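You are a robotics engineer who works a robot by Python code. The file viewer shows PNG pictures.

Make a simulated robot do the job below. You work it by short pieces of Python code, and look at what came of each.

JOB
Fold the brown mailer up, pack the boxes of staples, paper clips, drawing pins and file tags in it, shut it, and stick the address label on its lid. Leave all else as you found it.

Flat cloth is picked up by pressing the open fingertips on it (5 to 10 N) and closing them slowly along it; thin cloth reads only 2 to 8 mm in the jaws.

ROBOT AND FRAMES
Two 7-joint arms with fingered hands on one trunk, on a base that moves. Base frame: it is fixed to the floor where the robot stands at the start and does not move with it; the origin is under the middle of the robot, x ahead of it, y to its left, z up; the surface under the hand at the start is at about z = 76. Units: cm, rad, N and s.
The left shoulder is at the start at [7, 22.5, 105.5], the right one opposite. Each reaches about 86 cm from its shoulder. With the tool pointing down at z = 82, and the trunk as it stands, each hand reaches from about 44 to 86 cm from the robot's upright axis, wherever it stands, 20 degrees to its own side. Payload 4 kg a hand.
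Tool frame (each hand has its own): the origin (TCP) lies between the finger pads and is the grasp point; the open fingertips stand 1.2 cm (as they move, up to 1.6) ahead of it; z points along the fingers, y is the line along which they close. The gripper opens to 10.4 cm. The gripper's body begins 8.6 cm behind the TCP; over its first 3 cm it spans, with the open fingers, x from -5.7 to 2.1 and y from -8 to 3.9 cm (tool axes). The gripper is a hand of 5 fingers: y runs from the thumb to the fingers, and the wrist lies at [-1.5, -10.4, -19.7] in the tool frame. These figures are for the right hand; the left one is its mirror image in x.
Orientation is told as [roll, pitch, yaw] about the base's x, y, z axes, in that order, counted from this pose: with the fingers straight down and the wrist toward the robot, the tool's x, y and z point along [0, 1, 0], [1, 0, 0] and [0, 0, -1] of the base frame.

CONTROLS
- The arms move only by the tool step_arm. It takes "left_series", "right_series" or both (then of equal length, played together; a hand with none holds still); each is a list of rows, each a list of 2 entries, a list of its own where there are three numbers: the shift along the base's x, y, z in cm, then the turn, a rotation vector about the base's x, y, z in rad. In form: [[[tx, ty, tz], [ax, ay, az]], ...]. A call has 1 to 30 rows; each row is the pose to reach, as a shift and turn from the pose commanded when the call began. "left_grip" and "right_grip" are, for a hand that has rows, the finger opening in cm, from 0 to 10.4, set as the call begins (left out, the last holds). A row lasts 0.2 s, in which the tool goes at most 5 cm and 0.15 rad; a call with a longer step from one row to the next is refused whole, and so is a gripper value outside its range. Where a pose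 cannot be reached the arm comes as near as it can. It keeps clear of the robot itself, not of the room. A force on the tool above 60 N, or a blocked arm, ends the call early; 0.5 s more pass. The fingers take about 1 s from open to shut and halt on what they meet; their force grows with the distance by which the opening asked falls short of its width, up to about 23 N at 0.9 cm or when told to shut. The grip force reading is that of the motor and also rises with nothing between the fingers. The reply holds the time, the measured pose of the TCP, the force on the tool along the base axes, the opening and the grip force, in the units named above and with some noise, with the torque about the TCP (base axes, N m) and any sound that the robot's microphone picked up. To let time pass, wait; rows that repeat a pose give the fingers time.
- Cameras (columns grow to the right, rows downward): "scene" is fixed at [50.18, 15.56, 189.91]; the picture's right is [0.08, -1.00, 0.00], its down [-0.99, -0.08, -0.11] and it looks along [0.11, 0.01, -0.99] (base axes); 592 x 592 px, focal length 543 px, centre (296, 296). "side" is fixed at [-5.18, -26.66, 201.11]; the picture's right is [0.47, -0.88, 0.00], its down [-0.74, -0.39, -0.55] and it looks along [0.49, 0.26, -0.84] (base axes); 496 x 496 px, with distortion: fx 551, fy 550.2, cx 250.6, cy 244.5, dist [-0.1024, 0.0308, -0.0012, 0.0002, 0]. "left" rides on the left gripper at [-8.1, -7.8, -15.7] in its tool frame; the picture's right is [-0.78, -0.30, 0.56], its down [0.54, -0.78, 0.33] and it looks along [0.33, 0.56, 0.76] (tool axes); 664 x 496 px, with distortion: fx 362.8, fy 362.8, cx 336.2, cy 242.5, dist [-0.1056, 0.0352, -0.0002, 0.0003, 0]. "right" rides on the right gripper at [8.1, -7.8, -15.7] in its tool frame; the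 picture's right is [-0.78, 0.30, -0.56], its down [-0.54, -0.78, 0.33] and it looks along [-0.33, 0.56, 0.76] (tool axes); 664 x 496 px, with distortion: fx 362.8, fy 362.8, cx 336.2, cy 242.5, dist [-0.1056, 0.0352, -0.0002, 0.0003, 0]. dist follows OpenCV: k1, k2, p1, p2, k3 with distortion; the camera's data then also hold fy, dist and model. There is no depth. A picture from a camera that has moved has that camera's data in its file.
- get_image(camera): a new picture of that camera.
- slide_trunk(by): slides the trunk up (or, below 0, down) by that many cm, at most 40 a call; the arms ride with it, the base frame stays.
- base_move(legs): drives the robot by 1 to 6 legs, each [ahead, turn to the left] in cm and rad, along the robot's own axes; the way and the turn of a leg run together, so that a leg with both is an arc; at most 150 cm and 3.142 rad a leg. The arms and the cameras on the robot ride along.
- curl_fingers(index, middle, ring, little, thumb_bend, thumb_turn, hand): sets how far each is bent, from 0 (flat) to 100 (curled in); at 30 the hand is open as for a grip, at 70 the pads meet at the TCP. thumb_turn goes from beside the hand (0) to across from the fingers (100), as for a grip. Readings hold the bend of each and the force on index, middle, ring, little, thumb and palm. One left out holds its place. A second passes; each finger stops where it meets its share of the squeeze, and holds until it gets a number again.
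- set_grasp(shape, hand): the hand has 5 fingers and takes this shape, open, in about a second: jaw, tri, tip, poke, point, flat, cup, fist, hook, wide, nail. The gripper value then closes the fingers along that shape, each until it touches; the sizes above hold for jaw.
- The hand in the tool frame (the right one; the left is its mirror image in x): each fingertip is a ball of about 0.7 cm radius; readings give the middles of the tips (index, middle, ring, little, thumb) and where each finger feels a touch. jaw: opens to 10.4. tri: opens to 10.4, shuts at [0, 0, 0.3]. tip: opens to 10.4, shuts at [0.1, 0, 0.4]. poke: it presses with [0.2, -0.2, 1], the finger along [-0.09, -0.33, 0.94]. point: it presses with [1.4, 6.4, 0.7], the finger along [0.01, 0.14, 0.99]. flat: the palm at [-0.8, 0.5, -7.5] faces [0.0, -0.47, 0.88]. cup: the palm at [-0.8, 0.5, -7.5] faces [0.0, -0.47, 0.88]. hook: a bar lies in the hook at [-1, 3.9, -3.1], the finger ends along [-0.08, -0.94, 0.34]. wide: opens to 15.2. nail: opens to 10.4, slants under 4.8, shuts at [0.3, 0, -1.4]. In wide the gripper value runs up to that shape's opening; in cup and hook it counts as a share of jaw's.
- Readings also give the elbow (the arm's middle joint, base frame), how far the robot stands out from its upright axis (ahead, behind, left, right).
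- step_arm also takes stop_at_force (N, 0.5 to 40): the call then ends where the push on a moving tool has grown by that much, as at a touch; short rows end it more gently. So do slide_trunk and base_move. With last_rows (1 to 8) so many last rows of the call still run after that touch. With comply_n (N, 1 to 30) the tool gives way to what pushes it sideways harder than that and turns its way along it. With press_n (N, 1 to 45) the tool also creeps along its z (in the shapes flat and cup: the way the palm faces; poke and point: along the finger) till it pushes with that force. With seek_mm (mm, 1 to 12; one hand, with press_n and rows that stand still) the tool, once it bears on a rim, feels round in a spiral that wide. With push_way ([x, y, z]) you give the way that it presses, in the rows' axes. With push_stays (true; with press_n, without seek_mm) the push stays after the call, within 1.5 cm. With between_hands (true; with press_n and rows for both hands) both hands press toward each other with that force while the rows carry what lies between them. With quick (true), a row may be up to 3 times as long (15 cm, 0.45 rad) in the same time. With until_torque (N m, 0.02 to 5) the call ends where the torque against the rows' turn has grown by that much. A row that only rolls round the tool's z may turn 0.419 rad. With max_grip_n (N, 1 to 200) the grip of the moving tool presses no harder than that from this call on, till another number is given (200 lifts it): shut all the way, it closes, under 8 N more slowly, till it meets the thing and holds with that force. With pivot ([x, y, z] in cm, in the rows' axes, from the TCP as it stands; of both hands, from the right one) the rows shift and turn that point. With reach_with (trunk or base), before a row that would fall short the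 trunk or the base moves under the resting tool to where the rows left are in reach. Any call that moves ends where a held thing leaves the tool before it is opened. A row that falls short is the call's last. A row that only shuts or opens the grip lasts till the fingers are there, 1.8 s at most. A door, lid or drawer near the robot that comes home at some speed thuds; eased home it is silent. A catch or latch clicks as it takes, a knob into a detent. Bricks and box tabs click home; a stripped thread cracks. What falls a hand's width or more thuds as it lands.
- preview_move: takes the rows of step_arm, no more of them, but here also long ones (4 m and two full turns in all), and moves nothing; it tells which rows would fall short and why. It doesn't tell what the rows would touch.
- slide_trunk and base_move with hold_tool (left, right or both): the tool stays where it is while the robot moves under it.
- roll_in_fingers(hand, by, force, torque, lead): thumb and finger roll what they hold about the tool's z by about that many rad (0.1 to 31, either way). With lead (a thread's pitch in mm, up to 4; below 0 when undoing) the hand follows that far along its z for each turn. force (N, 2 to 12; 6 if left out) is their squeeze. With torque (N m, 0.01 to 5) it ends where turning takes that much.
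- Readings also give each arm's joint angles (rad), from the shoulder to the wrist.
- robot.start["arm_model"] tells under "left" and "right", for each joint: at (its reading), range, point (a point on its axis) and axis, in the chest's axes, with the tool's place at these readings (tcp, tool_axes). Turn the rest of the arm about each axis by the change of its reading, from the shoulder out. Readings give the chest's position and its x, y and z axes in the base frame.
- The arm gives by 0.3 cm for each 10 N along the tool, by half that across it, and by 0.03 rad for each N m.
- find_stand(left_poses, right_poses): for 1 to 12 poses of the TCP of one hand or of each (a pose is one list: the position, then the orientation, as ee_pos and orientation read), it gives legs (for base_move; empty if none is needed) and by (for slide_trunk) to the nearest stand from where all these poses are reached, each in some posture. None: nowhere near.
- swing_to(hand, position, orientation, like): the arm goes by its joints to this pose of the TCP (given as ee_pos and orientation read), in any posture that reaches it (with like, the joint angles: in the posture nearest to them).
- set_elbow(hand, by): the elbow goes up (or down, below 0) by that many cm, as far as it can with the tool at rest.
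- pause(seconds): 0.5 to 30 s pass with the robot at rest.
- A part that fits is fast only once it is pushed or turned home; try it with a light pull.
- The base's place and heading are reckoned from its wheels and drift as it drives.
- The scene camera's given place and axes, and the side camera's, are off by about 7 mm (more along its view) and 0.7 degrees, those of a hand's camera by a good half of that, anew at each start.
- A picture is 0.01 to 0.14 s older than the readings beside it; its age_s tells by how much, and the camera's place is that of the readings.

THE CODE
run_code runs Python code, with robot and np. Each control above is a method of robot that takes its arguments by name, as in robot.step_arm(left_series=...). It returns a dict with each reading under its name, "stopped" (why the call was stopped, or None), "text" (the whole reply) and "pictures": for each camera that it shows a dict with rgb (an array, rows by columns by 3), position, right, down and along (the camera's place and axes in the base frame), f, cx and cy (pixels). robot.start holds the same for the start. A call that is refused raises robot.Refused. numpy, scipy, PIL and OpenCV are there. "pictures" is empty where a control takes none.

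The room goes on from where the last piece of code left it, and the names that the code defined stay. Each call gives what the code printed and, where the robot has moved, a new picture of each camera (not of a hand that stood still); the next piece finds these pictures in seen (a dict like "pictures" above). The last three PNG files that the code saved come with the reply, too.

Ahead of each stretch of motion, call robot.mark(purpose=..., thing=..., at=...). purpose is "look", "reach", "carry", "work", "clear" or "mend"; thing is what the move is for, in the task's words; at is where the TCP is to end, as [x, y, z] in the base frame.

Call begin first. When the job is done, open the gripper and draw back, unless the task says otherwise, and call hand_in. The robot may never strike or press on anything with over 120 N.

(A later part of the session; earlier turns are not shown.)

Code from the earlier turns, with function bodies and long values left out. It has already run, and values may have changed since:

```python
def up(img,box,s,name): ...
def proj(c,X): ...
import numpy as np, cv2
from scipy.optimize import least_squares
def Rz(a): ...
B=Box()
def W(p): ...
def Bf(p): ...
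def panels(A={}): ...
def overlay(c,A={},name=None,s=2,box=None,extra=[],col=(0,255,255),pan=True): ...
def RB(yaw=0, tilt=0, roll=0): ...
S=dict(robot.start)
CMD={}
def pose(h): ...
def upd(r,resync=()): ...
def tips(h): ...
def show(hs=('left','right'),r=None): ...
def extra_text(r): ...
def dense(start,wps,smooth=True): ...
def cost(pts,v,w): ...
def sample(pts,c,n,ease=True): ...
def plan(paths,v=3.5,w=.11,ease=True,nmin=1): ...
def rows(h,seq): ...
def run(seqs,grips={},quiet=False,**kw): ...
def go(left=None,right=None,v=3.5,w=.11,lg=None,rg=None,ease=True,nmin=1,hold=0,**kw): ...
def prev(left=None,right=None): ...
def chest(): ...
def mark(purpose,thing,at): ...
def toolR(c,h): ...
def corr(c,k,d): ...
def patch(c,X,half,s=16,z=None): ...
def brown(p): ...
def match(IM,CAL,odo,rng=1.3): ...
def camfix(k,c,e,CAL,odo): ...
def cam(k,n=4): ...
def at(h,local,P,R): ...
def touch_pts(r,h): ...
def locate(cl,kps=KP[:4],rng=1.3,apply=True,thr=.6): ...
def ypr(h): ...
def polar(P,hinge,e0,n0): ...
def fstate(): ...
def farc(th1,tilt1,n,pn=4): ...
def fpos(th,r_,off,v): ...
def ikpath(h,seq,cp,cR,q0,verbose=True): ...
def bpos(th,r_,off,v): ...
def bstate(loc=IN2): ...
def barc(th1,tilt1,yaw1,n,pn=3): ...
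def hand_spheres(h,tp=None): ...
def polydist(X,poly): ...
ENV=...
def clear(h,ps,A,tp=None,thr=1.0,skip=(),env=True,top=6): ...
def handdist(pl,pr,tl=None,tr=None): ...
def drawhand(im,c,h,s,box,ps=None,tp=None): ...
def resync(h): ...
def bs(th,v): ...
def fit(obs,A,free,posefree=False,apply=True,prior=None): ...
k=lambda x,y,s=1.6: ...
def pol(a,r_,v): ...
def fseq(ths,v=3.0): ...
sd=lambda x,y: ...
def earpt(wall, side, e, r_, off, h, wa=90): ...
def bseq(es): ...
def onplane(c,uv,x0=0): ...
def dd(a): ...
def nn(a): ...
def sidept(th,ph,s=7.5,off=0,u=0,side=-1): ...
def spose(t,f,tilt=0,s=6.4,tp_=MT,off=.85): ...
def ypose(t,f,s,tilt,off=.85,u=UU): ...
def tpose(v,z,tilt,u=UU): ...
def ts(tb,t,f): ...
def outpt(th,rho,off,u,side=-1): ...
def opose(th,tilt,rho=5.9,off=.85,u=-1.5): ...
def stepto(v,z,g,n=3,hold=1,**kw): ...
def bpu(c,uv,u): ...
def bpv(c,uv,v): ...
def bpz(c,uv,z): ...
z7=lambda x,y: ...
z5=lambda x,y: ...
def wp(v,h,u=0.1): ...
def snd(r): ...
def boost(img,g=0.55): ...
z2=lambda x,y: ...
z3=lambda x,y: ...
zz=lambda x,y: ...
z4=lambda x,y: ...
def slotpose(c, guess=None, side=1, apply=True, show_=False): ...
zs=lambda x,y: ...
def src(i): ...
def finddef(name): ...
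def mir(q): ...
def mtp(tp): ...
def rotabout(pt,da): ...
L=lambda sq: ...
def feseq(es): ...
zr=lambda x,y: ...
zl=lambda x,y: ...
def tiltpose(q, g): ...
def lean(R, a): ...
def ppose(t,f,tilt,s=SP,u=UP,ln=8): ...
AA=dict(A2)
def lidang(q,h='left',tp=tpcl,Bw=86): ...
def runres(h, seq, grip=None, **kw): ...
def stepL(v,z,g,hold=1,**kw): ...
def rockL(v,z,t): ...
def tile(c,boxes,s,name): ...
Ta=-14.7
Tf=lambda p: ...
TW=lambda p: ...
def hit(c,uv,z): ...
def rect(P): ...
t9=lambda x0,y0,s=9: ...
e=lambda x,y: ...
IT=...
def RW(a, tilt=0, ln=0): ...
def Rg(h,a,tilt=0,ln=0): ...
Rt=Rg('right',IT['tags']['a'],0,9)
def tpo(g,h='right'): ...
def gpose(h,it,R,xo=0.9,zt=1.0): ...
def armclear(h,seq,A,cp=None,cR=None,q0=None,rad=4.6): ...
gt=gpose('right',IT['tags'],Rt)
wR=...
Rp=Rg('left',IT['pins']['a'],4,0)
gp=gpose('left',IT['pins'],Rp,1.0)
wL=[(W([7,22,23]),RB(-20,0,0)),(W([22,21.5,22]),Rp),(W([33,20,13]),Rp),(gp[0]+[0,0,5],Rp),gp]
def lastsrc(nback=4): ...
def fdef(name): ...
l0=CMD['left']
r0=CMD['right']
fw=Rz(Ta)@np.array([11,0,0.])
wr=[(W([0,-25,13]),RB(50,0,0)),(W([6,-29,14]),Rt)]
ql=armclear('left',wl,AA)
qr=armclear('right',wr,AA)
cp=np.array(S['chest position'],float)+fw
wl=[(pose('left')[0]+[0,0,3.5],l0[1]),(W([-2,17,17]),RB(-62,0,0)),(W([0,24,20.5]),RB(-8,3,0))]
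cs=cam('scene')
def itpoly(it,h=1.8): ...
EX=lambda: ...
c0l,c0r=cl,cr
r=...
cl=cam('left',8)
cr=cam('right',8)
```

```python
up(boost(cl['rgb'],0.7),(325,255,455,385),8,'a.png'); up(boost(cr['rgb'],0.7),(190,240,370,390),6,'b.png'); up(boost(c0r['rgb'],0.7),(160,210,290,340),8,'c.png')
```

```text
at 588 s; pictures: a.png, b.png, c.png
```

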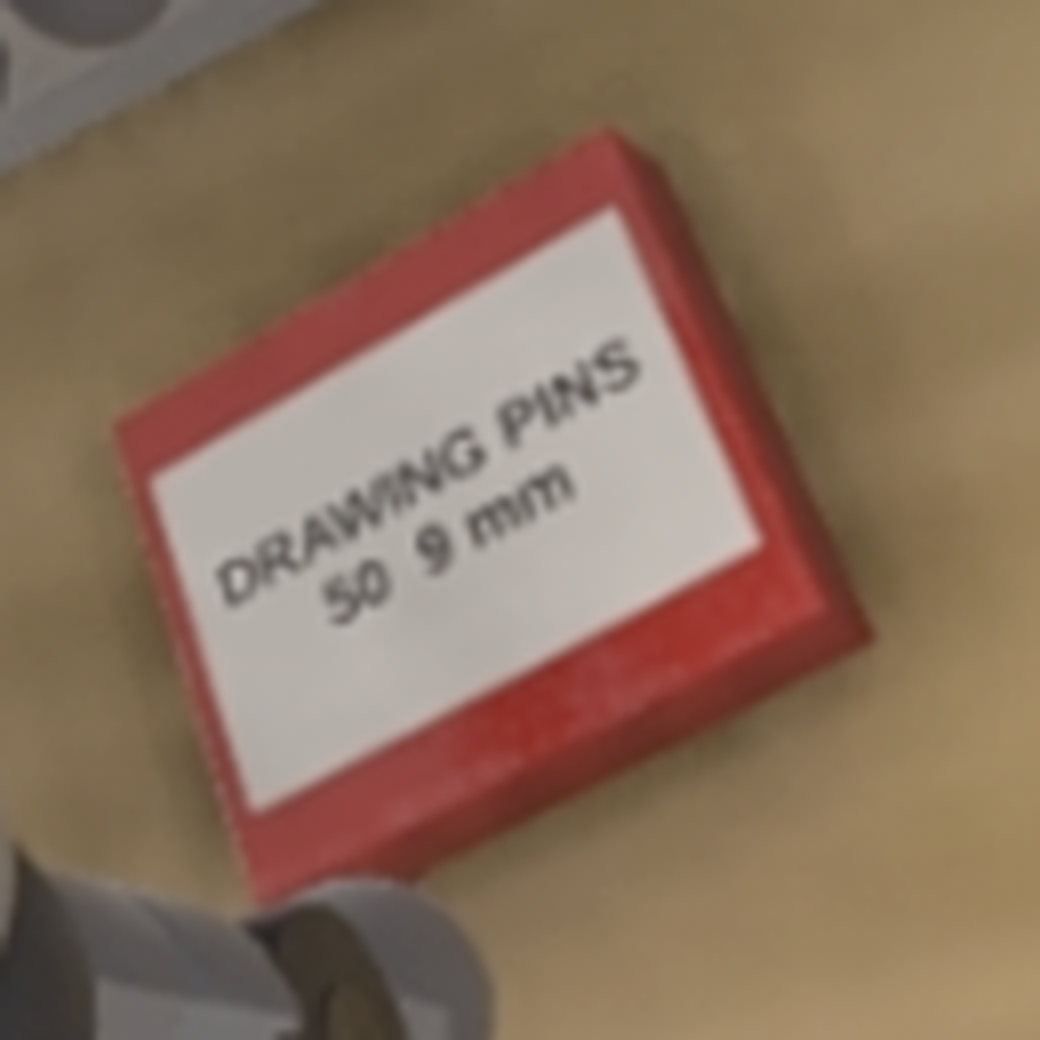

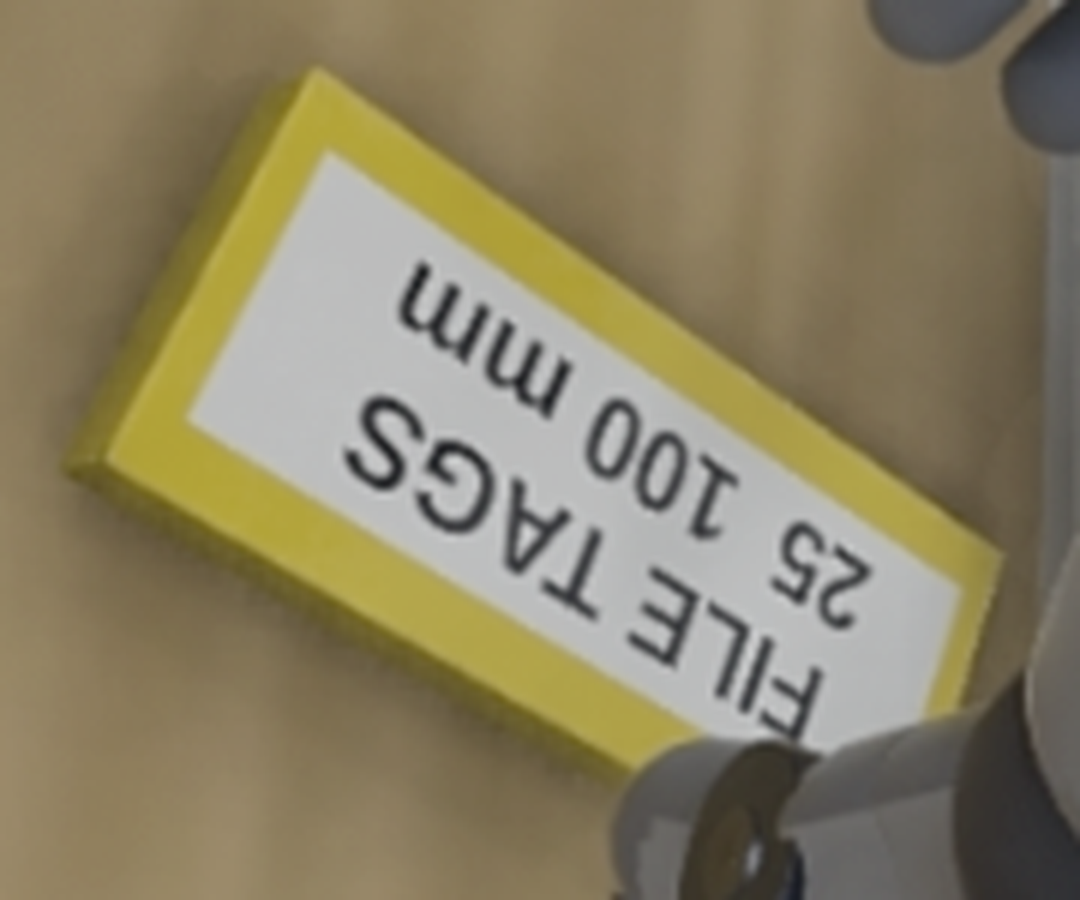

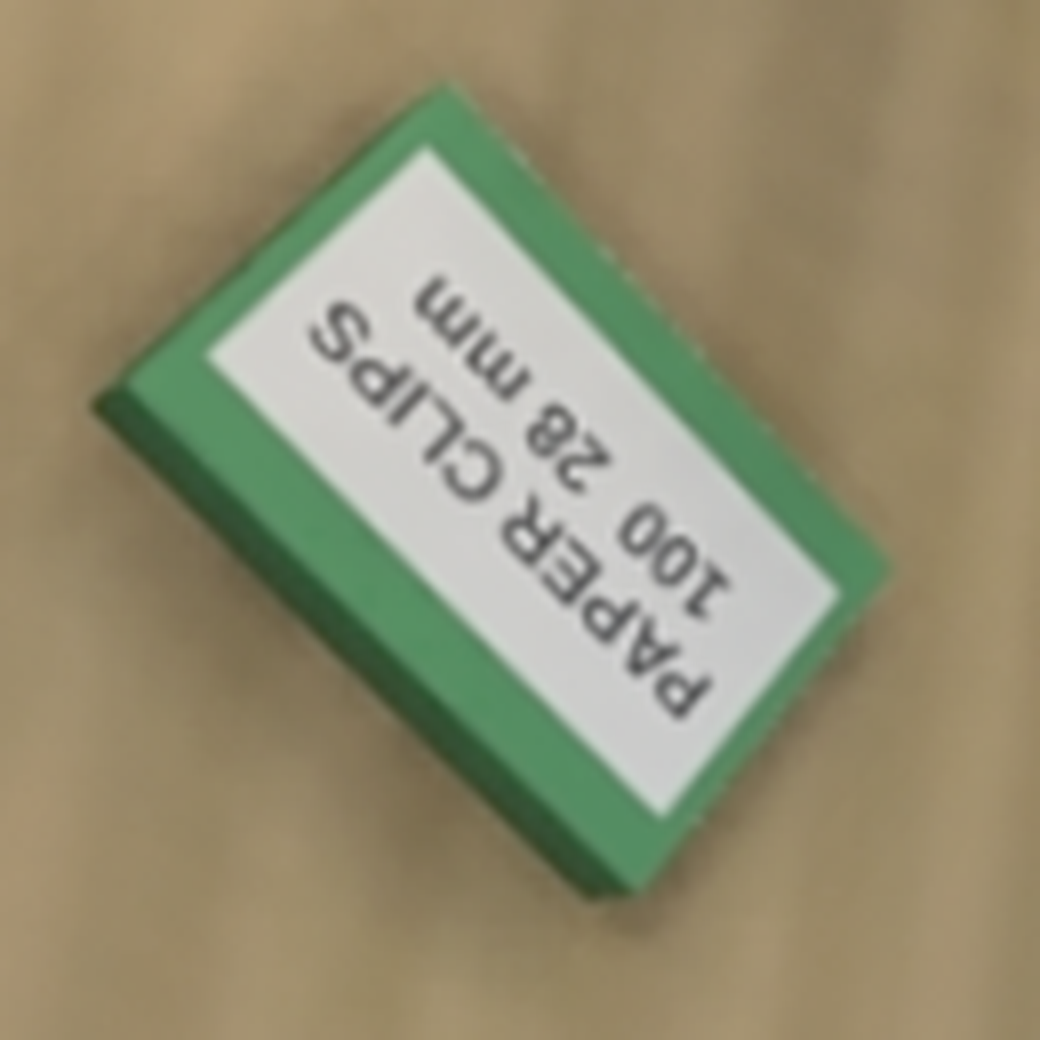

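```python
def fitbox(it,obs,h0=1.6):
    # obs: (cam,uv,top?) ; corner is chosen as the nearest of the prior
    def corners(x):
        P=np.array([[-1,-1],[1,-1],[1,1],[-1,1]])*[x[3]/2,x[4]/2]
        return [np.r_[x[0],x[1],76]+np.c_[P,np.full(4,z)]@Rz(x[2]).T for z in (0,x[5])]
    x0=np.r_[it['c'][:2],it['a'],it['w'],it['l'],it.get('h',h0)]
    idx=[int(np.linalg.norm(proj(c,corners(x0)[t])-uv,axis=1).argmin()) for c,uv,t in obs]
    def f(x):
        C=corners(x); return np.concatenate([proj(c,C[t][i])-uv for (c,uv,t),i in zip(obs,idx)]+[(x-x0)*[.05,.05,.01,.1,.1,.1]])
    s=least_squares(f,x0); x=s.x
    print('T',np.round(Tf([x[0],x[1],76])[:2],2),'yaw',round(x[2]-Ta,1),'w l h',np.round(x[3:],2),'res',np.round(s.fun[:-6],1))
    return dict(c=np.r_[x[:2],76],a=x[2],w=x[3],l=x[4],h=x[5])
px=lambda x0,y0,s:(lambda x,y:np.array([x0+x/s,y0+y/s]))
a=px(325,255,8); IT['pins']=fitbox(IT['pins'],[(cl,a(110,425),1),(cl,a(610,122),1),(cl,a(825,608),1),(cl,a(876,637),0),(cl,a(662,160),0)])
a=px(190,240,6); IT['tags']=fitbox(IT['tags'],[(cr,a(317,64),1),(cr,a(106,458),1),(cr,a(1004,553),1),(cr,a(62,466),0),(cr,a(272,88),0)])
a=px(160,210,8); IT['clips']=fitbox(IT['clips'],[(c0r,a(447,78),1),(c0r,a(124,385),1),(c0r,a(894,570),1),(c0r,a(637,896),1),(c0r,a(88,403),0),(c0r,a(592,902),0)])
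# wall: dark gap edge
print([np.round(Tf(hit(cr,p,76)),1) for p in [(366,30),(363,440),(374,30),(373,440)]])
```

```text
T [83.72 20.22] yaw 5.4 w l h [4.97 5.82 1.1 ] res [-0.1 -0.2 -0.   0.   0.1  0.1 -0.  -0.2 -0.1  0.2]
T [ 82.34 -21.15] yaw 69.5 w l h [ 4.63 10.95  1.04] res [ 0.1  0.2 -0.  -0.1 -0.   0.   0.1  0.1 -0.1 -0.2]
T [ 64.53 -24.78] yaw 56.7 w l h [4.84 7.26 1.  ] res [ 0.   0.3 -0.1 -0.3  0.1 -0.2 -0.  -0.   0.1  0.1  0.   0.2]
[array([89.9, 14.3, 76. ]), array([ 90.2, -28.8,  76. ]), array([91.3, 15.6, 76. ]), array([ 91.3, -28.9,  76. ])]
at 588 s; pictures: none, as the robot has not moved
```

```python
def gpose2(h,it,R,xo,gap=0.08,yo=0.0,z0=76.0):
    s=-1 if h=='right' else 1
    q=at(h,[s*xo,yo,0.35],it['c']+[0,0,.7],R); low=(q[0]+np.array(S[h+'_fingertips'])@R.T)[:,2].min()
    return (q[0]+[0,0,z0+.7+gap-low],R)
Rt=Rg('right',IT['tags']['a'],-0.4,5); gt=gpose2('right',IT['tags'],Rt,1.6,yo=-.1)
Rp=Rg('left',IT['pins']['a'],0.9,0); gp=gpose2('left',IT['pins'],Rp,0.4,yo=0.2)
for h,g in(('right',gt),('left',gp)):
    print(h,np.round(Bf(g[0]),2),'tip z',np.round((g[0]+np.array(S[h+'_fingertips'])@g[1].T)[:,2]-76,2)); clear(h,[g],AA,thr=4,skip=('table',)); armclear(h,[g],AA)
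prev(left=[gp],right=[gt]);
```

```text
right [ 32.96 -20.32   0.98] tip z [0.78 0.92 1.49 2.79 0.98]
right [(2.8, 'little', 'wall', '@0'), (2.8, 'littletip', 'wall', '@0'), (3.4, 'palm', 'wall', '@0'), (3.8, 'ring', 'wall', '@0'), (4.0, 'ringtip', 'wall', '@0')]
[ 33. -20.   1.] err 0.0 mar 0.50 j4 reach 62.8 elb [ -1. -31.  26.] wall 8.4
left [35.51 19.98  0.88] tip z [0.78 0.82 1.2  2.38 0.78]
left [(0.2, 'middle', 'wall', '@0'), (0.4, 'index', 'wall', '@0'), (0.6, 'ring', 'wall', '@0'), (0.9, 'indextip', 'wall', '@0'), (0.9, 'middletip', 'wall', '@0'), (1.1, 'ringtip', 'wall', '@0'), (1.8, 'little', 'wall', '@0'), (1.8, 'littletip', 'wall', '@0'), (2.4, 'palm', 'wall', '@0')]
[36. 20.  1.] err 0.0 mar 0.84 j2 reach 58.1 elb [-3. 34. 26.] board 4.4
preview: every row is in reach
left fingertips at the last pose, as now bent (base frame): [[93.3, -4.8, 76.7], [93.6, -3.1, 76.7], [93.9, -1.5, 77.1], [94.3, 0.0, 78.3], [85.6, -2.9, 76.7]]
right fingertips at the last pose, as now bent (base frame): [[78.4, -38.1, 76.7], [79.8, -39.1, 76.9], [81.1, -40.1, 77.4], [82.5, -40.6, 78.8], [74.2, -45.2, 76.9]]
at 588 s; pictures: scene, side
```

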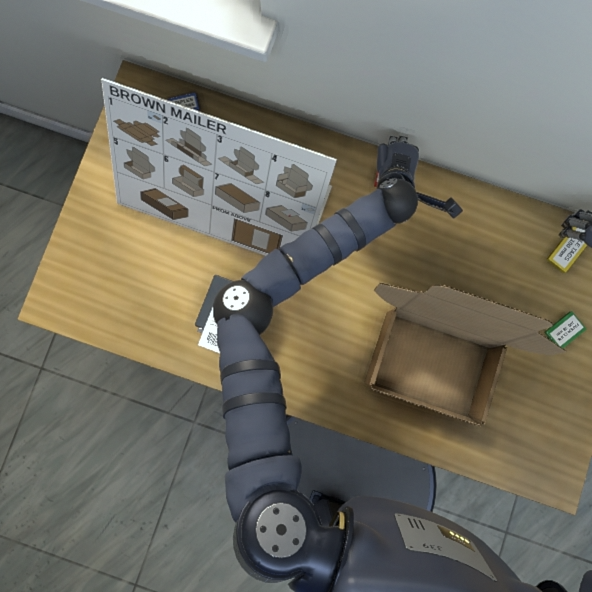

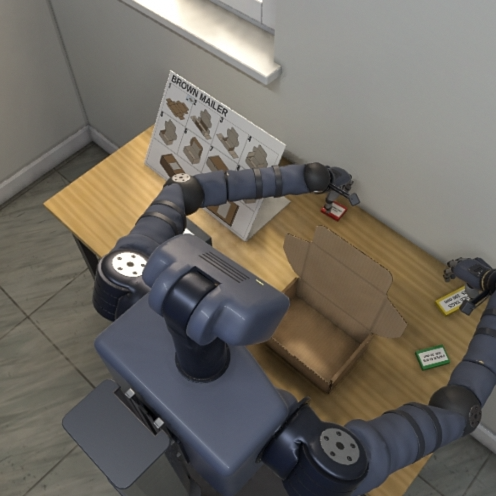

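```python
Rt=Rg('right',IT['tags']['a'],0.8,4); gt=gpose2('right',IT['tags'],Rt,1.7,yo=-.1)
print(np.round((gt[0]+np.array(S['right_fingertips'])@Rt.T)[:,2]-76,2)); armclear('right',[gt],AA)
dz=np.array([0,0,.2])
mark('reach','boxes of drawing pins and file tags',gt[0])
r=go(left=[(gp[0]+[0,0,2.6],Rp),(gp[0]+dz,Rp)],right=[(gt[0]+[0,0,2.4],Rt),(gt[0]+dz,Rt)],v=1.2,stop_at_force=4); show()
for h in('left','right'): print(np.round(tips(h)[:,2]-76,2),S[h+'_ft_force'])
cl=cam('left',6); cr=cam('right',6)
up(boost(cl['rgb'],0.7),(260,200,460,420),4,'a.png'); up(boost(cr['rgb'],0.7),(200,190,420,410),4,'b.png')
```

```text
[0.78 0.9  1.44 2.72 0.8 ]
[ 33. -20.   1.] err 0.0 mar 0.46 j4 reach 63.0 elb [ -1. -31.  26.] wall 8.3
  > ['left_touch: [-, -, -, -, [-0.44, -4.5, 1.13]]', 'right_touch: [-, -, -, -, [0.36, -4.69, 1.15]]', "left joints allow a turn about the tool's z of: [1.047, -1.047]", "right joints allow a turn about the tool's z of: [2.618, 0.0]"]
left box [35.67 19.87  0.94] rpy [-0.2 -1.   5.9] err [ 0.16 -0.11 -0.14] F(box) [-0.7  0.1  0.2] w 6.23 ff [0.0, 0.0, 0.2, 0.1, 0.7, 0.1] q [ 1.08  0.43 -1.26  0.99  0.67 -0.9   0.83]
right box [ 32.91 -20.04   0.86] rpy [-4.  -0.8 70. ] err [ 0.04  0.25 -0.23] F(box) [-0.3 -0.9  1.3] w 6.79 ff [0.0, 0.1, 0.1, 0.0, 1.5, 0.1] q [ 1.06  0.26 -0.65  0.5   1.31 -1.18 -1.36]
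t 591.5 stopped: None
[0.85 0.88 1.25 2.43 0.89] [-0.6, 0.3, 0.2]
[0.75 0.86 1.4  2.68 0.77] [-0.5, -0.8, 1.3]
at 591 s; pictures: scene, right, left, side, a.png, b.png
```

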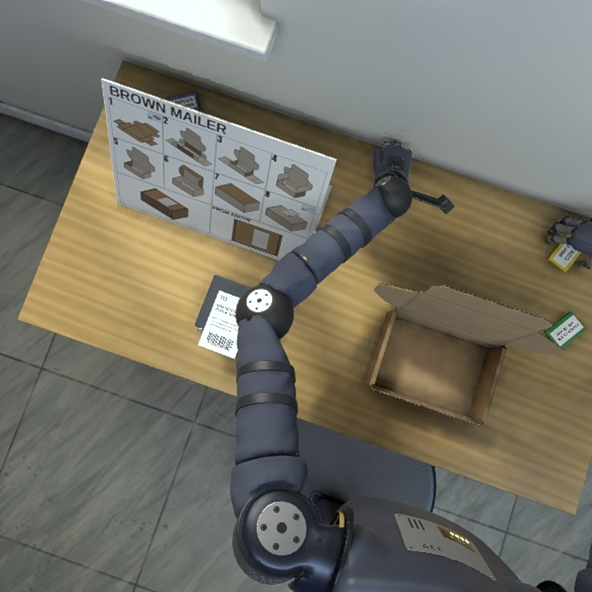

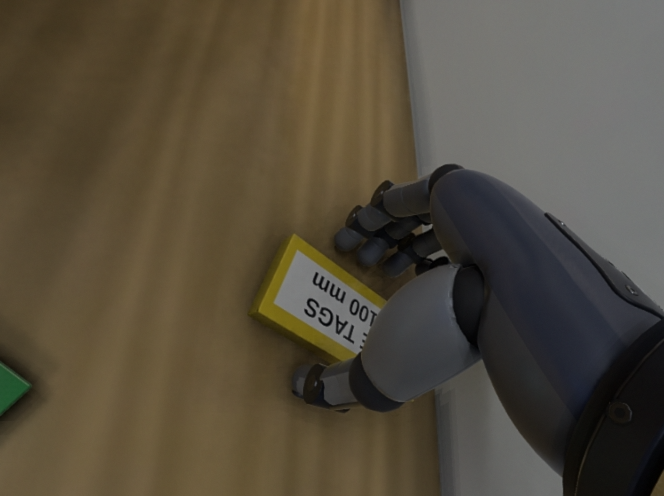

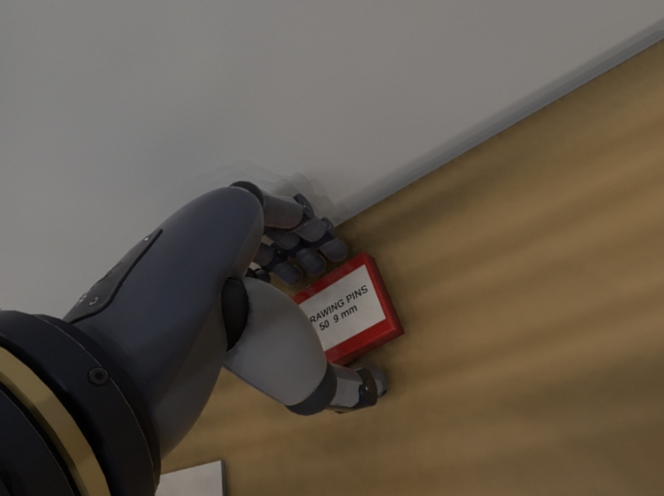

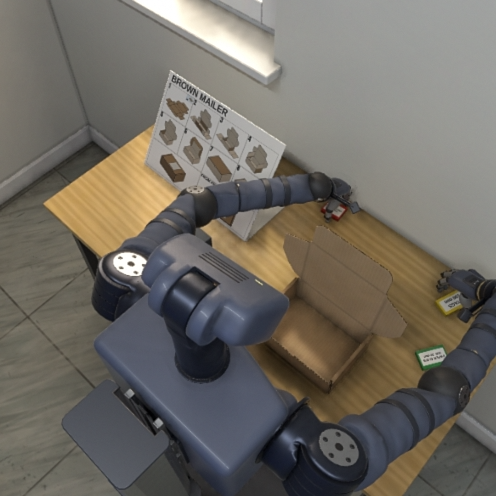

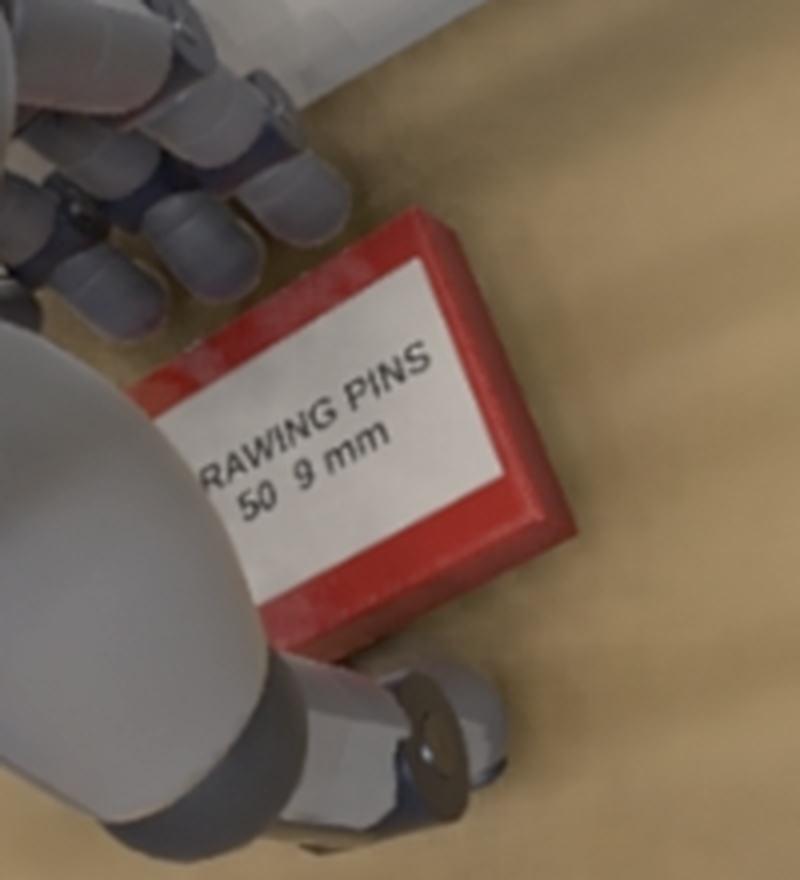

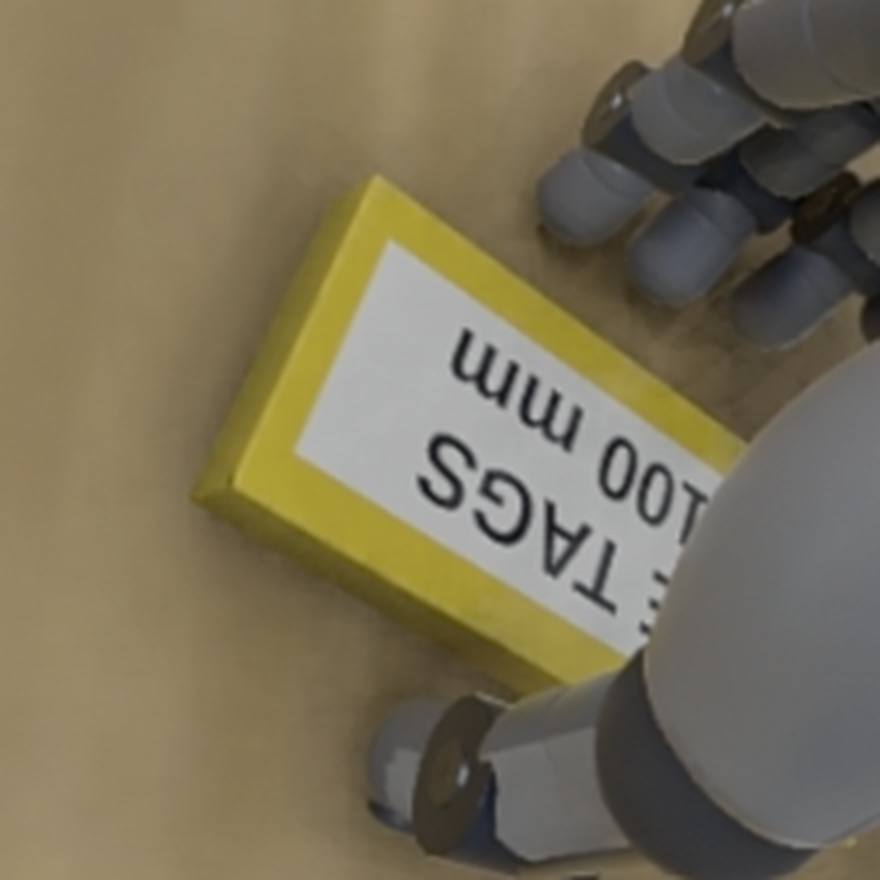

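```python
r=run({h:[CMD[h]]*4 for h in('left','right')},{'left':0,'right':0},max_grip_n=14); show(); print(S['left_fingertips'],S['right_fingertips'])
okL=4.4<S['left_width']<5.3; okR=4.0<S['right_width']<5.0
print(okL,okR)
if okL and okR:
    mark('carry','boxes of file tags and drawing pins',W([0.3,-4.3,1.0]))
    bk=Rz(Ta)@np.array([-1,0,0.])
    r=go(left=[(CMD['left'][0]+[0,0,1.2],Rp),(CMD['left'][0]+[0,0,4]+bk*1.2,Rp)],right=[(CMD['right'][0]+[0,0,1.2],Rt),(CMD['right'][0]+[0,0,4]+bk*1.2,Rt)],v=1.2); show()
cl=cam('left',6); cr=cam('right',6)
up(boost(cl['rgb'],0.7),(260,200,460,420),4,'a.png'); up(boost(cr['rgb'],0.7),(200,190,420,410),4,'b.png')
```

```text
> ['left_mean force: [-0.33, 0.16, 0.92]', 'left_touch: [[-0.61, 2.46, 0.44], [1.15, 2.43, 0.43], [2.81, 2.35, 0.16], -, [-0.09, -2.66, 0.38]]', 'right_mean force: [-0.07, -0.17, 1.97]', 'right_touch: [[0.66, 1.94, 0.53], [-1.15, 1.79, 0.36], [-2.74, 1.68, 0.26], -, [0.12, -2.75, 0.42]]', "left joints allow a turn about the tool's z of: [1.047, -1.047]", "right joints allow a turn about the tool's z of: [2.618, 0.0]"]
left box [35.64 19.86  0.99] rpy [-0.2 -1.   5.9] err [ 0.13 -0.12 -0.09] F(box) [-0.6  0.4  1.2] w 4.35 ff [7.3, 4.2, 1.7, 0.1, 14.4, 0.1] q [ 1.08  0.43 -1.26  1.    0.67 -0.9   0.83]
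right box [ 32.89 -20.06   0.89] rpy [-4.  -0.8 70. ] err [ 0.03  0.23 -0.2 ] F(box) [ 1.3 -0.9  2. ] w 3.74 ff [9.1, 4.0, 1.9, 0.0, 15.3, 0.0] q [ 1.06  0.26 -0.65  0.5   1.31 -1.18 -1.36]
t 593.6 stopped: None
[[-0.58, 2.94, 0.41], [1.08, 2.89, 0.41], [2.83, 2.89, -0.06], [4.23, 2.5, -1.23], [-0.05, -3.13, 0.31]] [[0.59, 2.27, 0.33], [-1.12, 2.31, 0.39], [-2.84, 2.2, 0.01], [-4.16, 1.97, -1.24], [0.02, -3.17, 0.3]]
False False
at 594 s; pictures: scene, right, left, side, a.png, b.png
```

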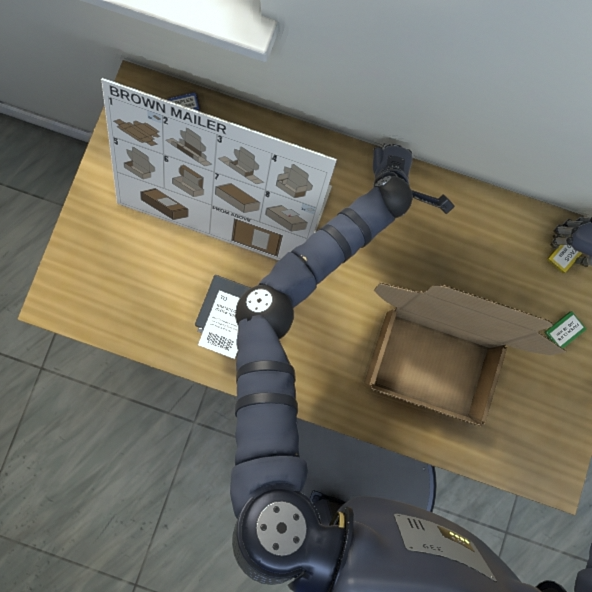

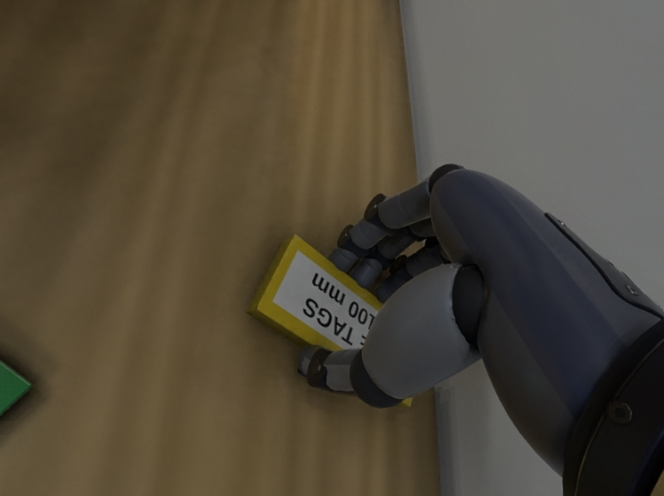

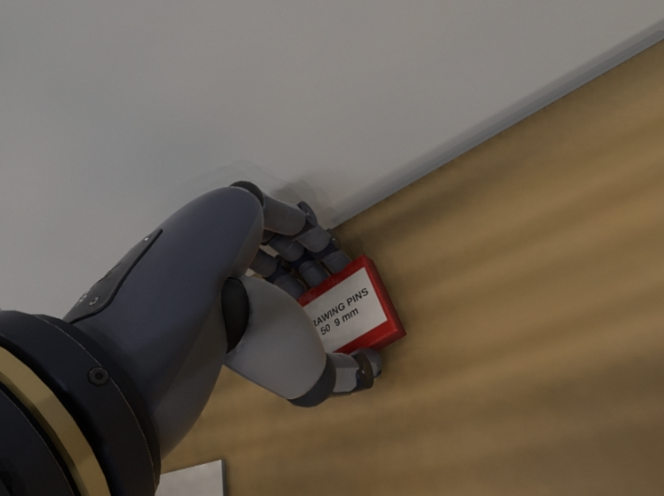

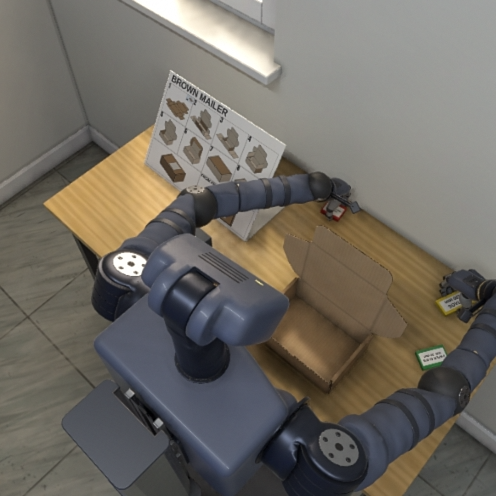

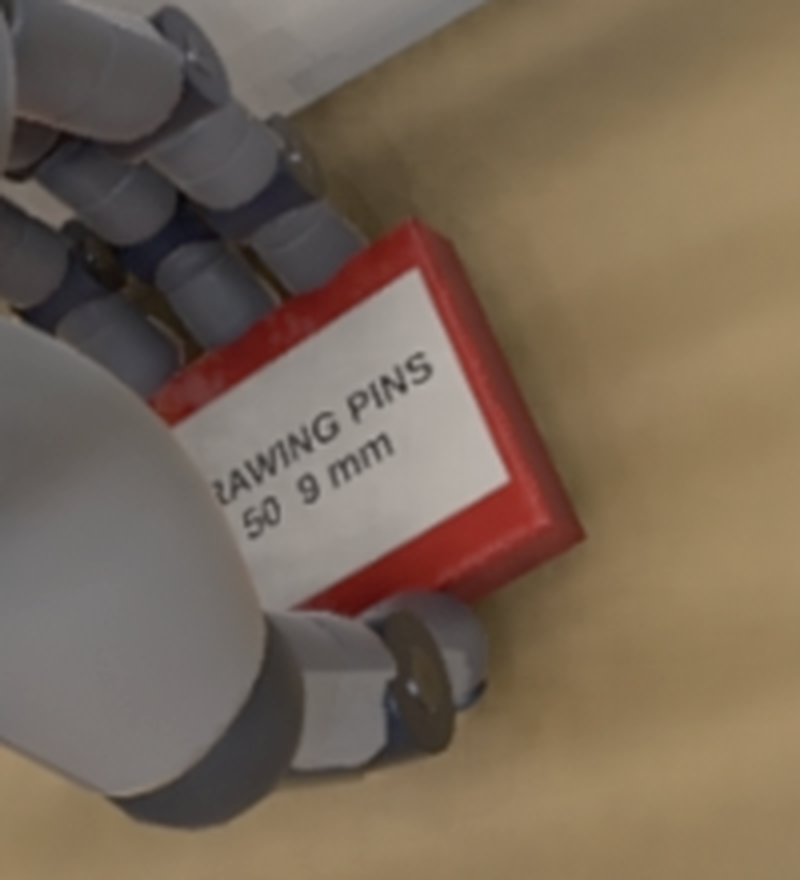

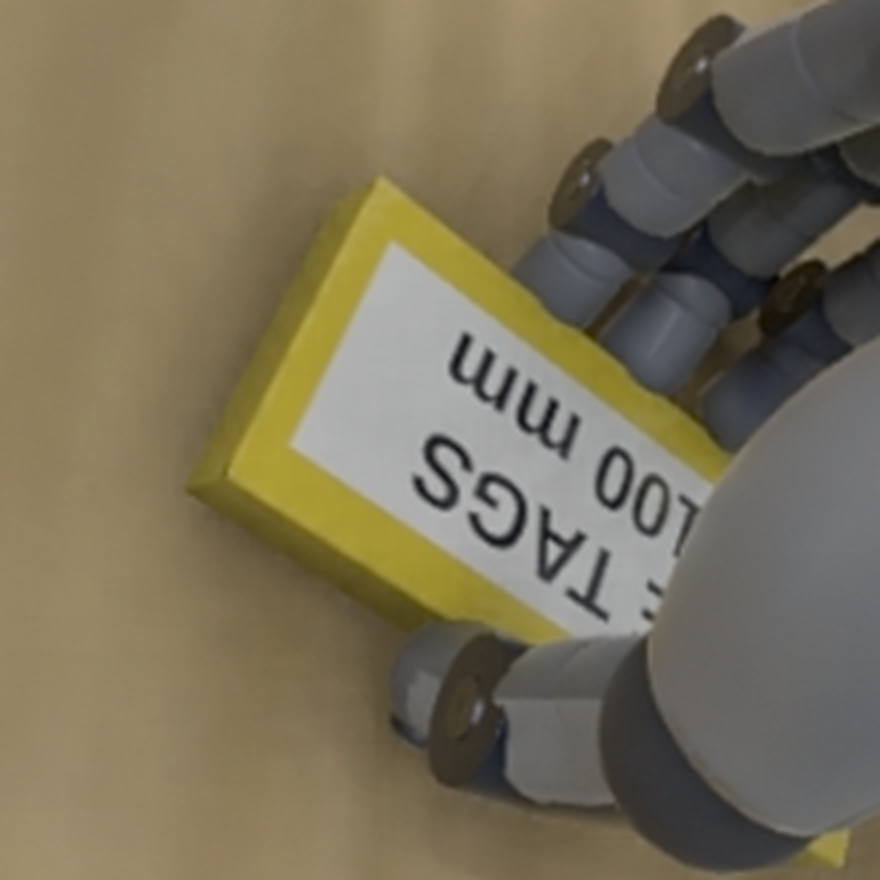

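```python
def inhand(h,it):
    p,R=pose(h); return dict(c=R.T@(it['c']-p),R=R.T@Rz(it['a']),w=it['w'],l=it['l'],h=it['h'])
HL=inhand('left',IT['pins']); HR=inhand('right',IT['tags']); HL['c'][1]=-0.1; HR['c'][1]=-0.45; print(HL['c'],HR['c'])
def heldpts(H,q):
    P=np.array([[a*H['w']/2,b*H['l']/2,z] for z in(0,H['h']) for a,b in[(-1,-1),(1,-1),(1,1),(-1,1)]]); return q[0]+(H['c']+P@H['R'].T)@q[1].T
mark('carry','boxes of file tags and drawing pins',W([0.3,-4.3,1.0]))
bk=Rz(Ta)@np.array([-1,0,0.])
r=go(left=[(CMD['left'][0]+[0,0,1.5],Rp),(CMD['left'][0]+[0,0,4.5]+bk*1.5,Rp)],right=[(CMD['right'][0]+[0,0,1.5],Rt),(CMD['right'][0]+[0,0,4.5]+bk*1.5,Rt)],v=1.3); show()
cl=cam('left',6); cr=cam('right',6)
hp=lambda H,h:[heldpts(H,pose(h))[[4,5,6,7,4]]]
overlay(cl,AA,'a.png',4,(260,200,460,420),extra=hp(HL,'left'),pan=False); overlay(cr,AA,'b.png',4,(200,190,440,430),extra=hp(HR,'right'),pan=False)
```

```text
[ 0.53612532 -0.1         1.26920219] [-1.68967307 -0.45        1.28483305]
  > ['left_touch: [[-0.6, 2.42, 0.45], [1.07, 2.46, 0.49], [2.77, 2.32, -0.01], -, [-0.01, -2.59, 0.3]]', 'right_touch: [[0.58, 1.77, 0.34], [-1.12, 1.93, 0.49], [-2.65, 1.83, 0.36], -, [-0.1, -2.69, 0.37]]', "left joints allow a turn about the tool's z of: [1.222, -1.222]", "right joints allow a turn about the tool's z of: [2.967, -0.349]"]
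left box [33.94 19.82  5.44] rpy [-0.2 -1.   5.9] err [-0.06 -0.15 -0.14] F(box) [ 0.5 -0.5 -0.4] w 4.32 ff [7.2, 4.3, 2.1, 0.0, 13.6, 0.1] q [ 1.12  0.52 -1.26  1.19  0.69 -1.02  0.88]
right box [ 31.44 -20.2    5.45] rpy [-4.  -0.8 70. ] err [ 0.07  0.1  -0.14] F(box) [-0.5 -0.1  0.4] w 3.66 ff [7.8, 4.6, 1.8, 0.0, 13.9, 0.0] q [ 1.    0.38 -0.65  0.82  1.29 -1.27 -1.16]
t 595.6 stopped: None
at 596 s; pictures: scene, right, left, side, a.png, b.png
```

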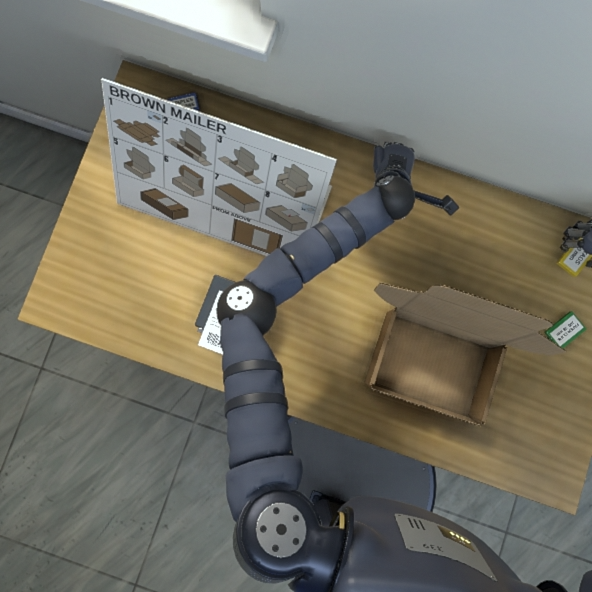

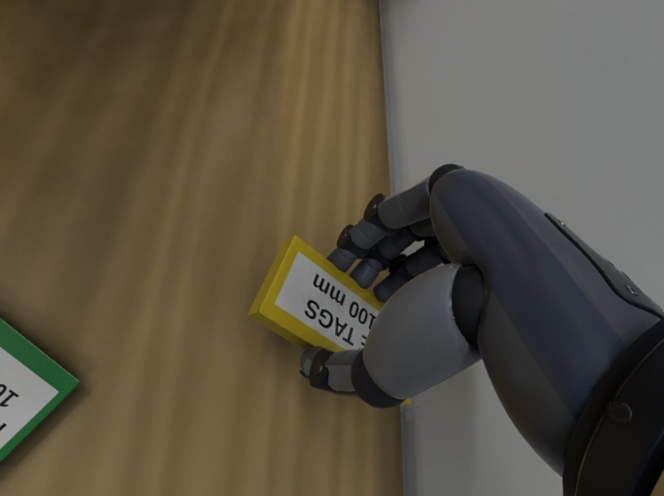

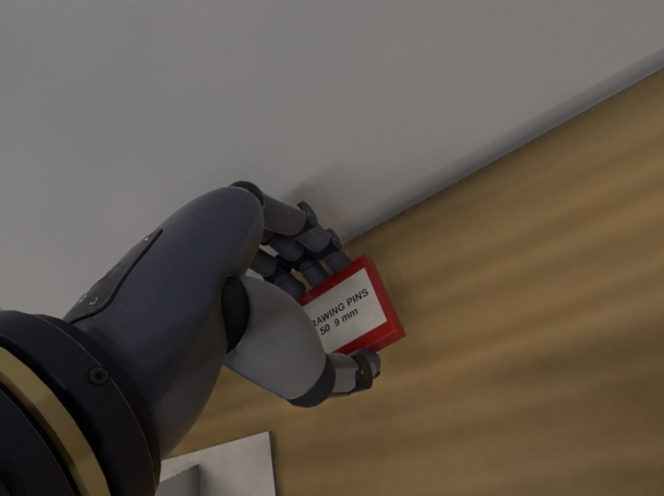

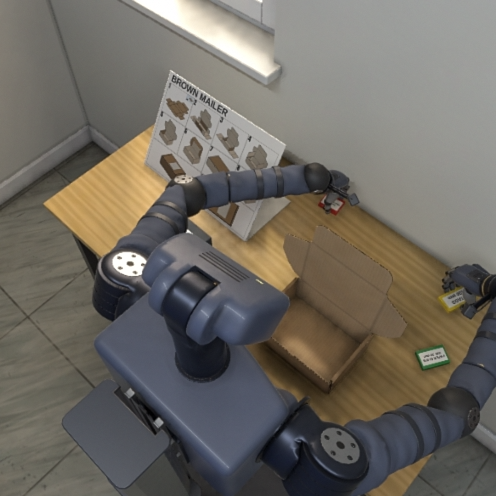

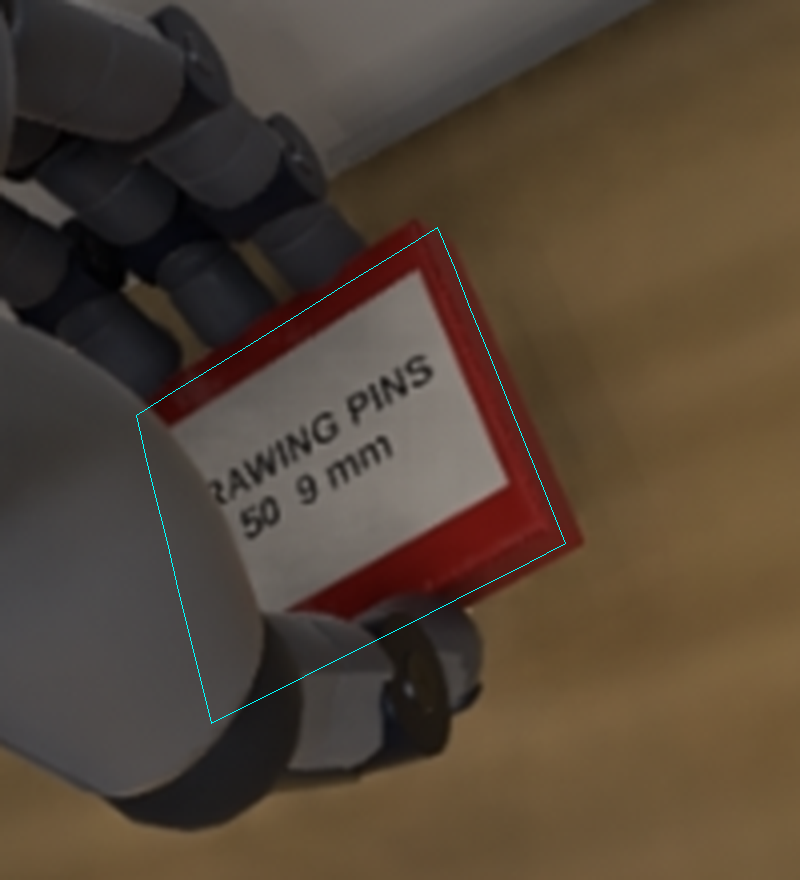

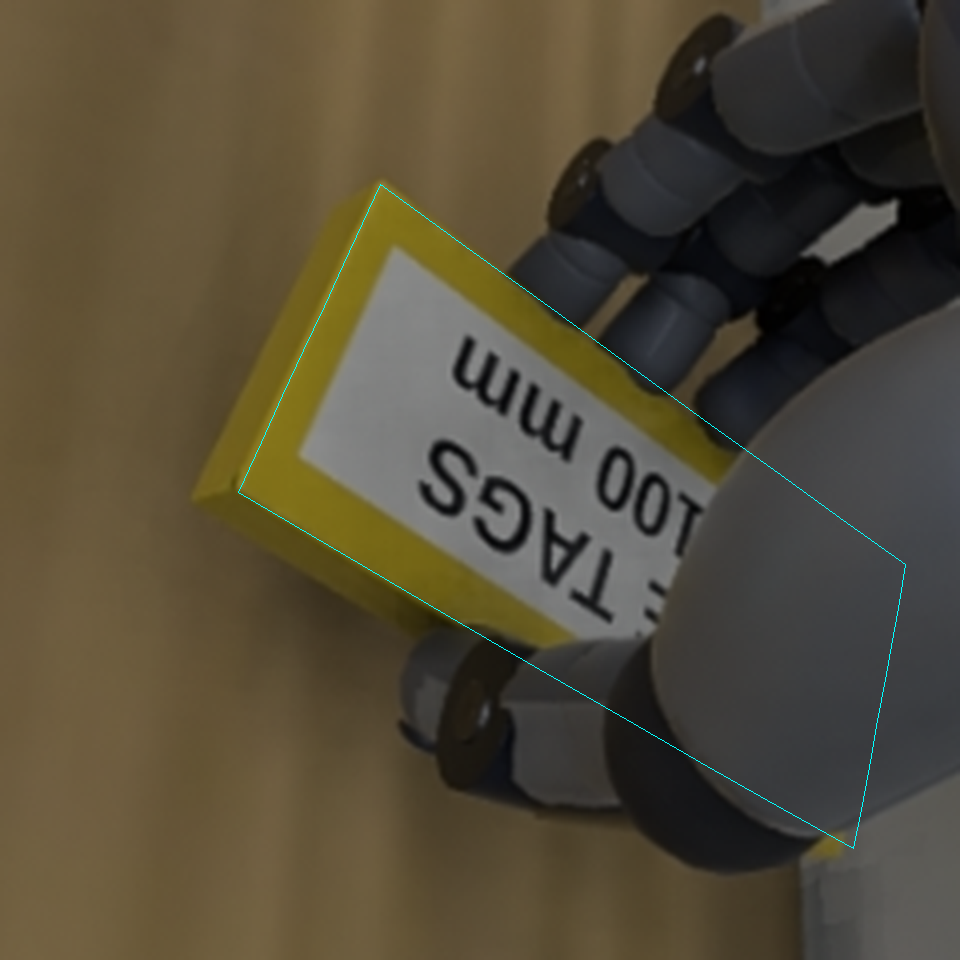

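```python
def heldclear(H,ps,A,thr=2.5,skip=('base',)):
    polys={n:W(v) for n,v in panels(A).items() if n not in skip}; polys.update(ENV); res={}
    g=np.array([[a*H['w']/2,b*H['l']/2,z] for z in(0,H['h']) for a in np.linspace(-1,1,4) for b in np.linspace(-1,1,7)])
    for k,q in enumerate(ps):
        X=q[0]+(H['c']+g@H['R'].T)@q[1].T
        for n,v in polys.items():
            d=polydist(X,v).min()-.14
            if d<thr and (n not in res or d<res[n][0]): res[n]=(round(float(d),1),k)
    print(' held',sorted([(v[0],n,'@%d/%d'%(v[1],len(ps))) for n,v in res.items()]))
def place(H,P,yaw,R_extra=np.eye(3)):
    # pose that puts the held box's bottom middle at box-frame P with its closing line at box yaw
    R=R_extra@Rz(B.a+yaw)@H['R'].T; return (W(P)-R@H['c'],R)
pR=place(HR,[0.7,-4.3,0.12],90); pL=place(HL,[1.6,4.4,0.12],-90)
print(np.round(Bf(pR[0]),2),np.round(Bf(pL[0]),2))
Rr=pR[1]; Rl=pL[1]
wr=[(W([22,-25,10]),Rt),(W([10,-27,12]),Rz(6)@Rt),(W([1,-25,12.5]),Rz(14)@Rt),(W([-2.5,-18,12.5]),Rr),(W([-2,-7,12]),Rr),(pR[0]+[0,0,8.5],Rr),(pR[0]+[0,0,2],Rr)]
wl=[(W([29,20.5,12]),Rp),(W([19,23,16]),Rz(-10)@Rp),(W([9,25,16]),RB(-40,0,0)),(W([1,23.5,15]),RB(-75,0,0))]
wl2=[(W([-.5,16,13.5]),Rl),(W([0,7,12]),Rl),(pL[0]+[0,0,8.5],Rl),(pL[0]+[0,0,2],Rl),pL]
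for h,w,H in(('right',wr+[pR],HR),('left',wl+wl2,HL)):
    ps=dense(CMD[h],w)[::4]; clear(h,ps,AA,thr=2.5,skip=('table','base')); heldclear(H,ps,AA); armclear(h,w,AA)
print(handdist(wl[-1],wr[-2]),handdist(wl[-1],wr[-3]))
```

```text
[-1.08 -3.88  1.29] [1.07 4.32 1.39]
right [(1.0, 'thenar', 'Ri', '@162'), (1.3, 'thenar', 'FR', '@162'), (1.4, 'thumb', 'Ri', '@162'), (1.7, 'thenar', 'R', '@162'), (1.7, 'thumb', 'FR', '@162'), (1.9, 'thumbtip', 'Ri', '@151'), (2.1, 'thenar', 'BR', '@161'), (2.1, 'thumb', 'R', '@162'), (2.2, 'thumbtip', 'FR', '@154')]
 held [(1.4, 'B', '@162/163'), (1.9, 'lid', '@142/163')]
[ 22. -25.  10.] err 0.0 mar 0.68 j6 reach 51.2 elb [-11. -44.  24.] fR 17.2
[ 10. -27.  12.] err 0.0 mar 0.65 j4 reach 41.3 elb [-20. -51.  26.] fR 18.9
[  1. -25.  12.] err 0.0 mar 0.35 j4 reach 33.8 elb [-25. -54.  30.] fR 19.4
[ -2. -18.  12.] err 0.0 mar 0.21 j4 reach 29.7 elb [-22. -52.  27.] fR 15.8
[-2. -7. 12.] err 0.0 mar 0.22 j4 reach 30.1 elb [-14. -45.  22.] tk 11.1
[-1. -4. 10.] err 0.0 mar 0.30 j4 reach 32.4 elb [-12. -42.  21.] tk 8.6
[-1. -4.  3.] err 0.0 mar 0.40 j4 reach 35.1 elb [-14. -43.  19.] fR 6.0
[-1. -4.  1.] err 0.0 mar 0.44 j4 reach 36.1 elb [-14. -43.  19.] fR 5.6
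left [(0.7, 'thenar', 'Li', '@195'), (1.0, 'thenar', 'BL', '@198'), (1.1, 'thumb', 'Li', '@195'), (1.4, 'little', 'B', '@198'), (1.4, 'little', 'lid', '@198'), (1.4, 'thenar', 'L', '@195'), (1.4, 'thumb', 'BL', '@198'), (1.6, 'littletip', 'B', '@198'), (1.6, 'palm', 'lid', '@198'), (1.8, 'littletip', 'lid', '@190'), (1.8, 'thenar', 'FL', '@198'), (1.8, 'thumb', 'L', '@195')]
 held []
[29. 20. 12.] err 0.0 mar 0.79 j6 reach 49.0 elb [-5. 41. 30.] tk 8.8
[19. 23. 16.] err 0.0 mar 0.55 j4 reach 38.9 elb [-12.  49.  33.] tk 12.8
[ 9. 25. 16.] err 0.0 mar 0.37 j4 reach 34.1 elb [-21.  54.  36.] fL 19.3
[ 1. 23. 15.] err 0.0 mar 0.31 j4 reach 32.5 elb [-24.  54.  37.] fL 20.3
[-0. 16. 14.] err 0.0 mar 0.30 j4 reach 32.3 elb [-17.  52.  33.] fL 14.3
[-0.  7. 12.] err 0.0 mar 0.33 j4 reach 33.1 elb [-11.  46.  29.] tk 8.5
[ 1.  4. 10.] err 0.0 mar 0.40 j4 reach 35.1 elb [-9. 44. 27.] tk 5.7
[1. 4. 3.] err 0.0 mar 0.50 j4 reach 37.7 elb [-10.  43.  24.] fL 3.5
[1. 4. 1.] err 0.0 mar 0.54 j4 reach 38.6 elb [-11.  43.  23.] fL 3.0
(17.2, 'index', 'middle') (19.9, 'index', 'middle')
at 596 s; pictures: none, as the robot has not moved
```

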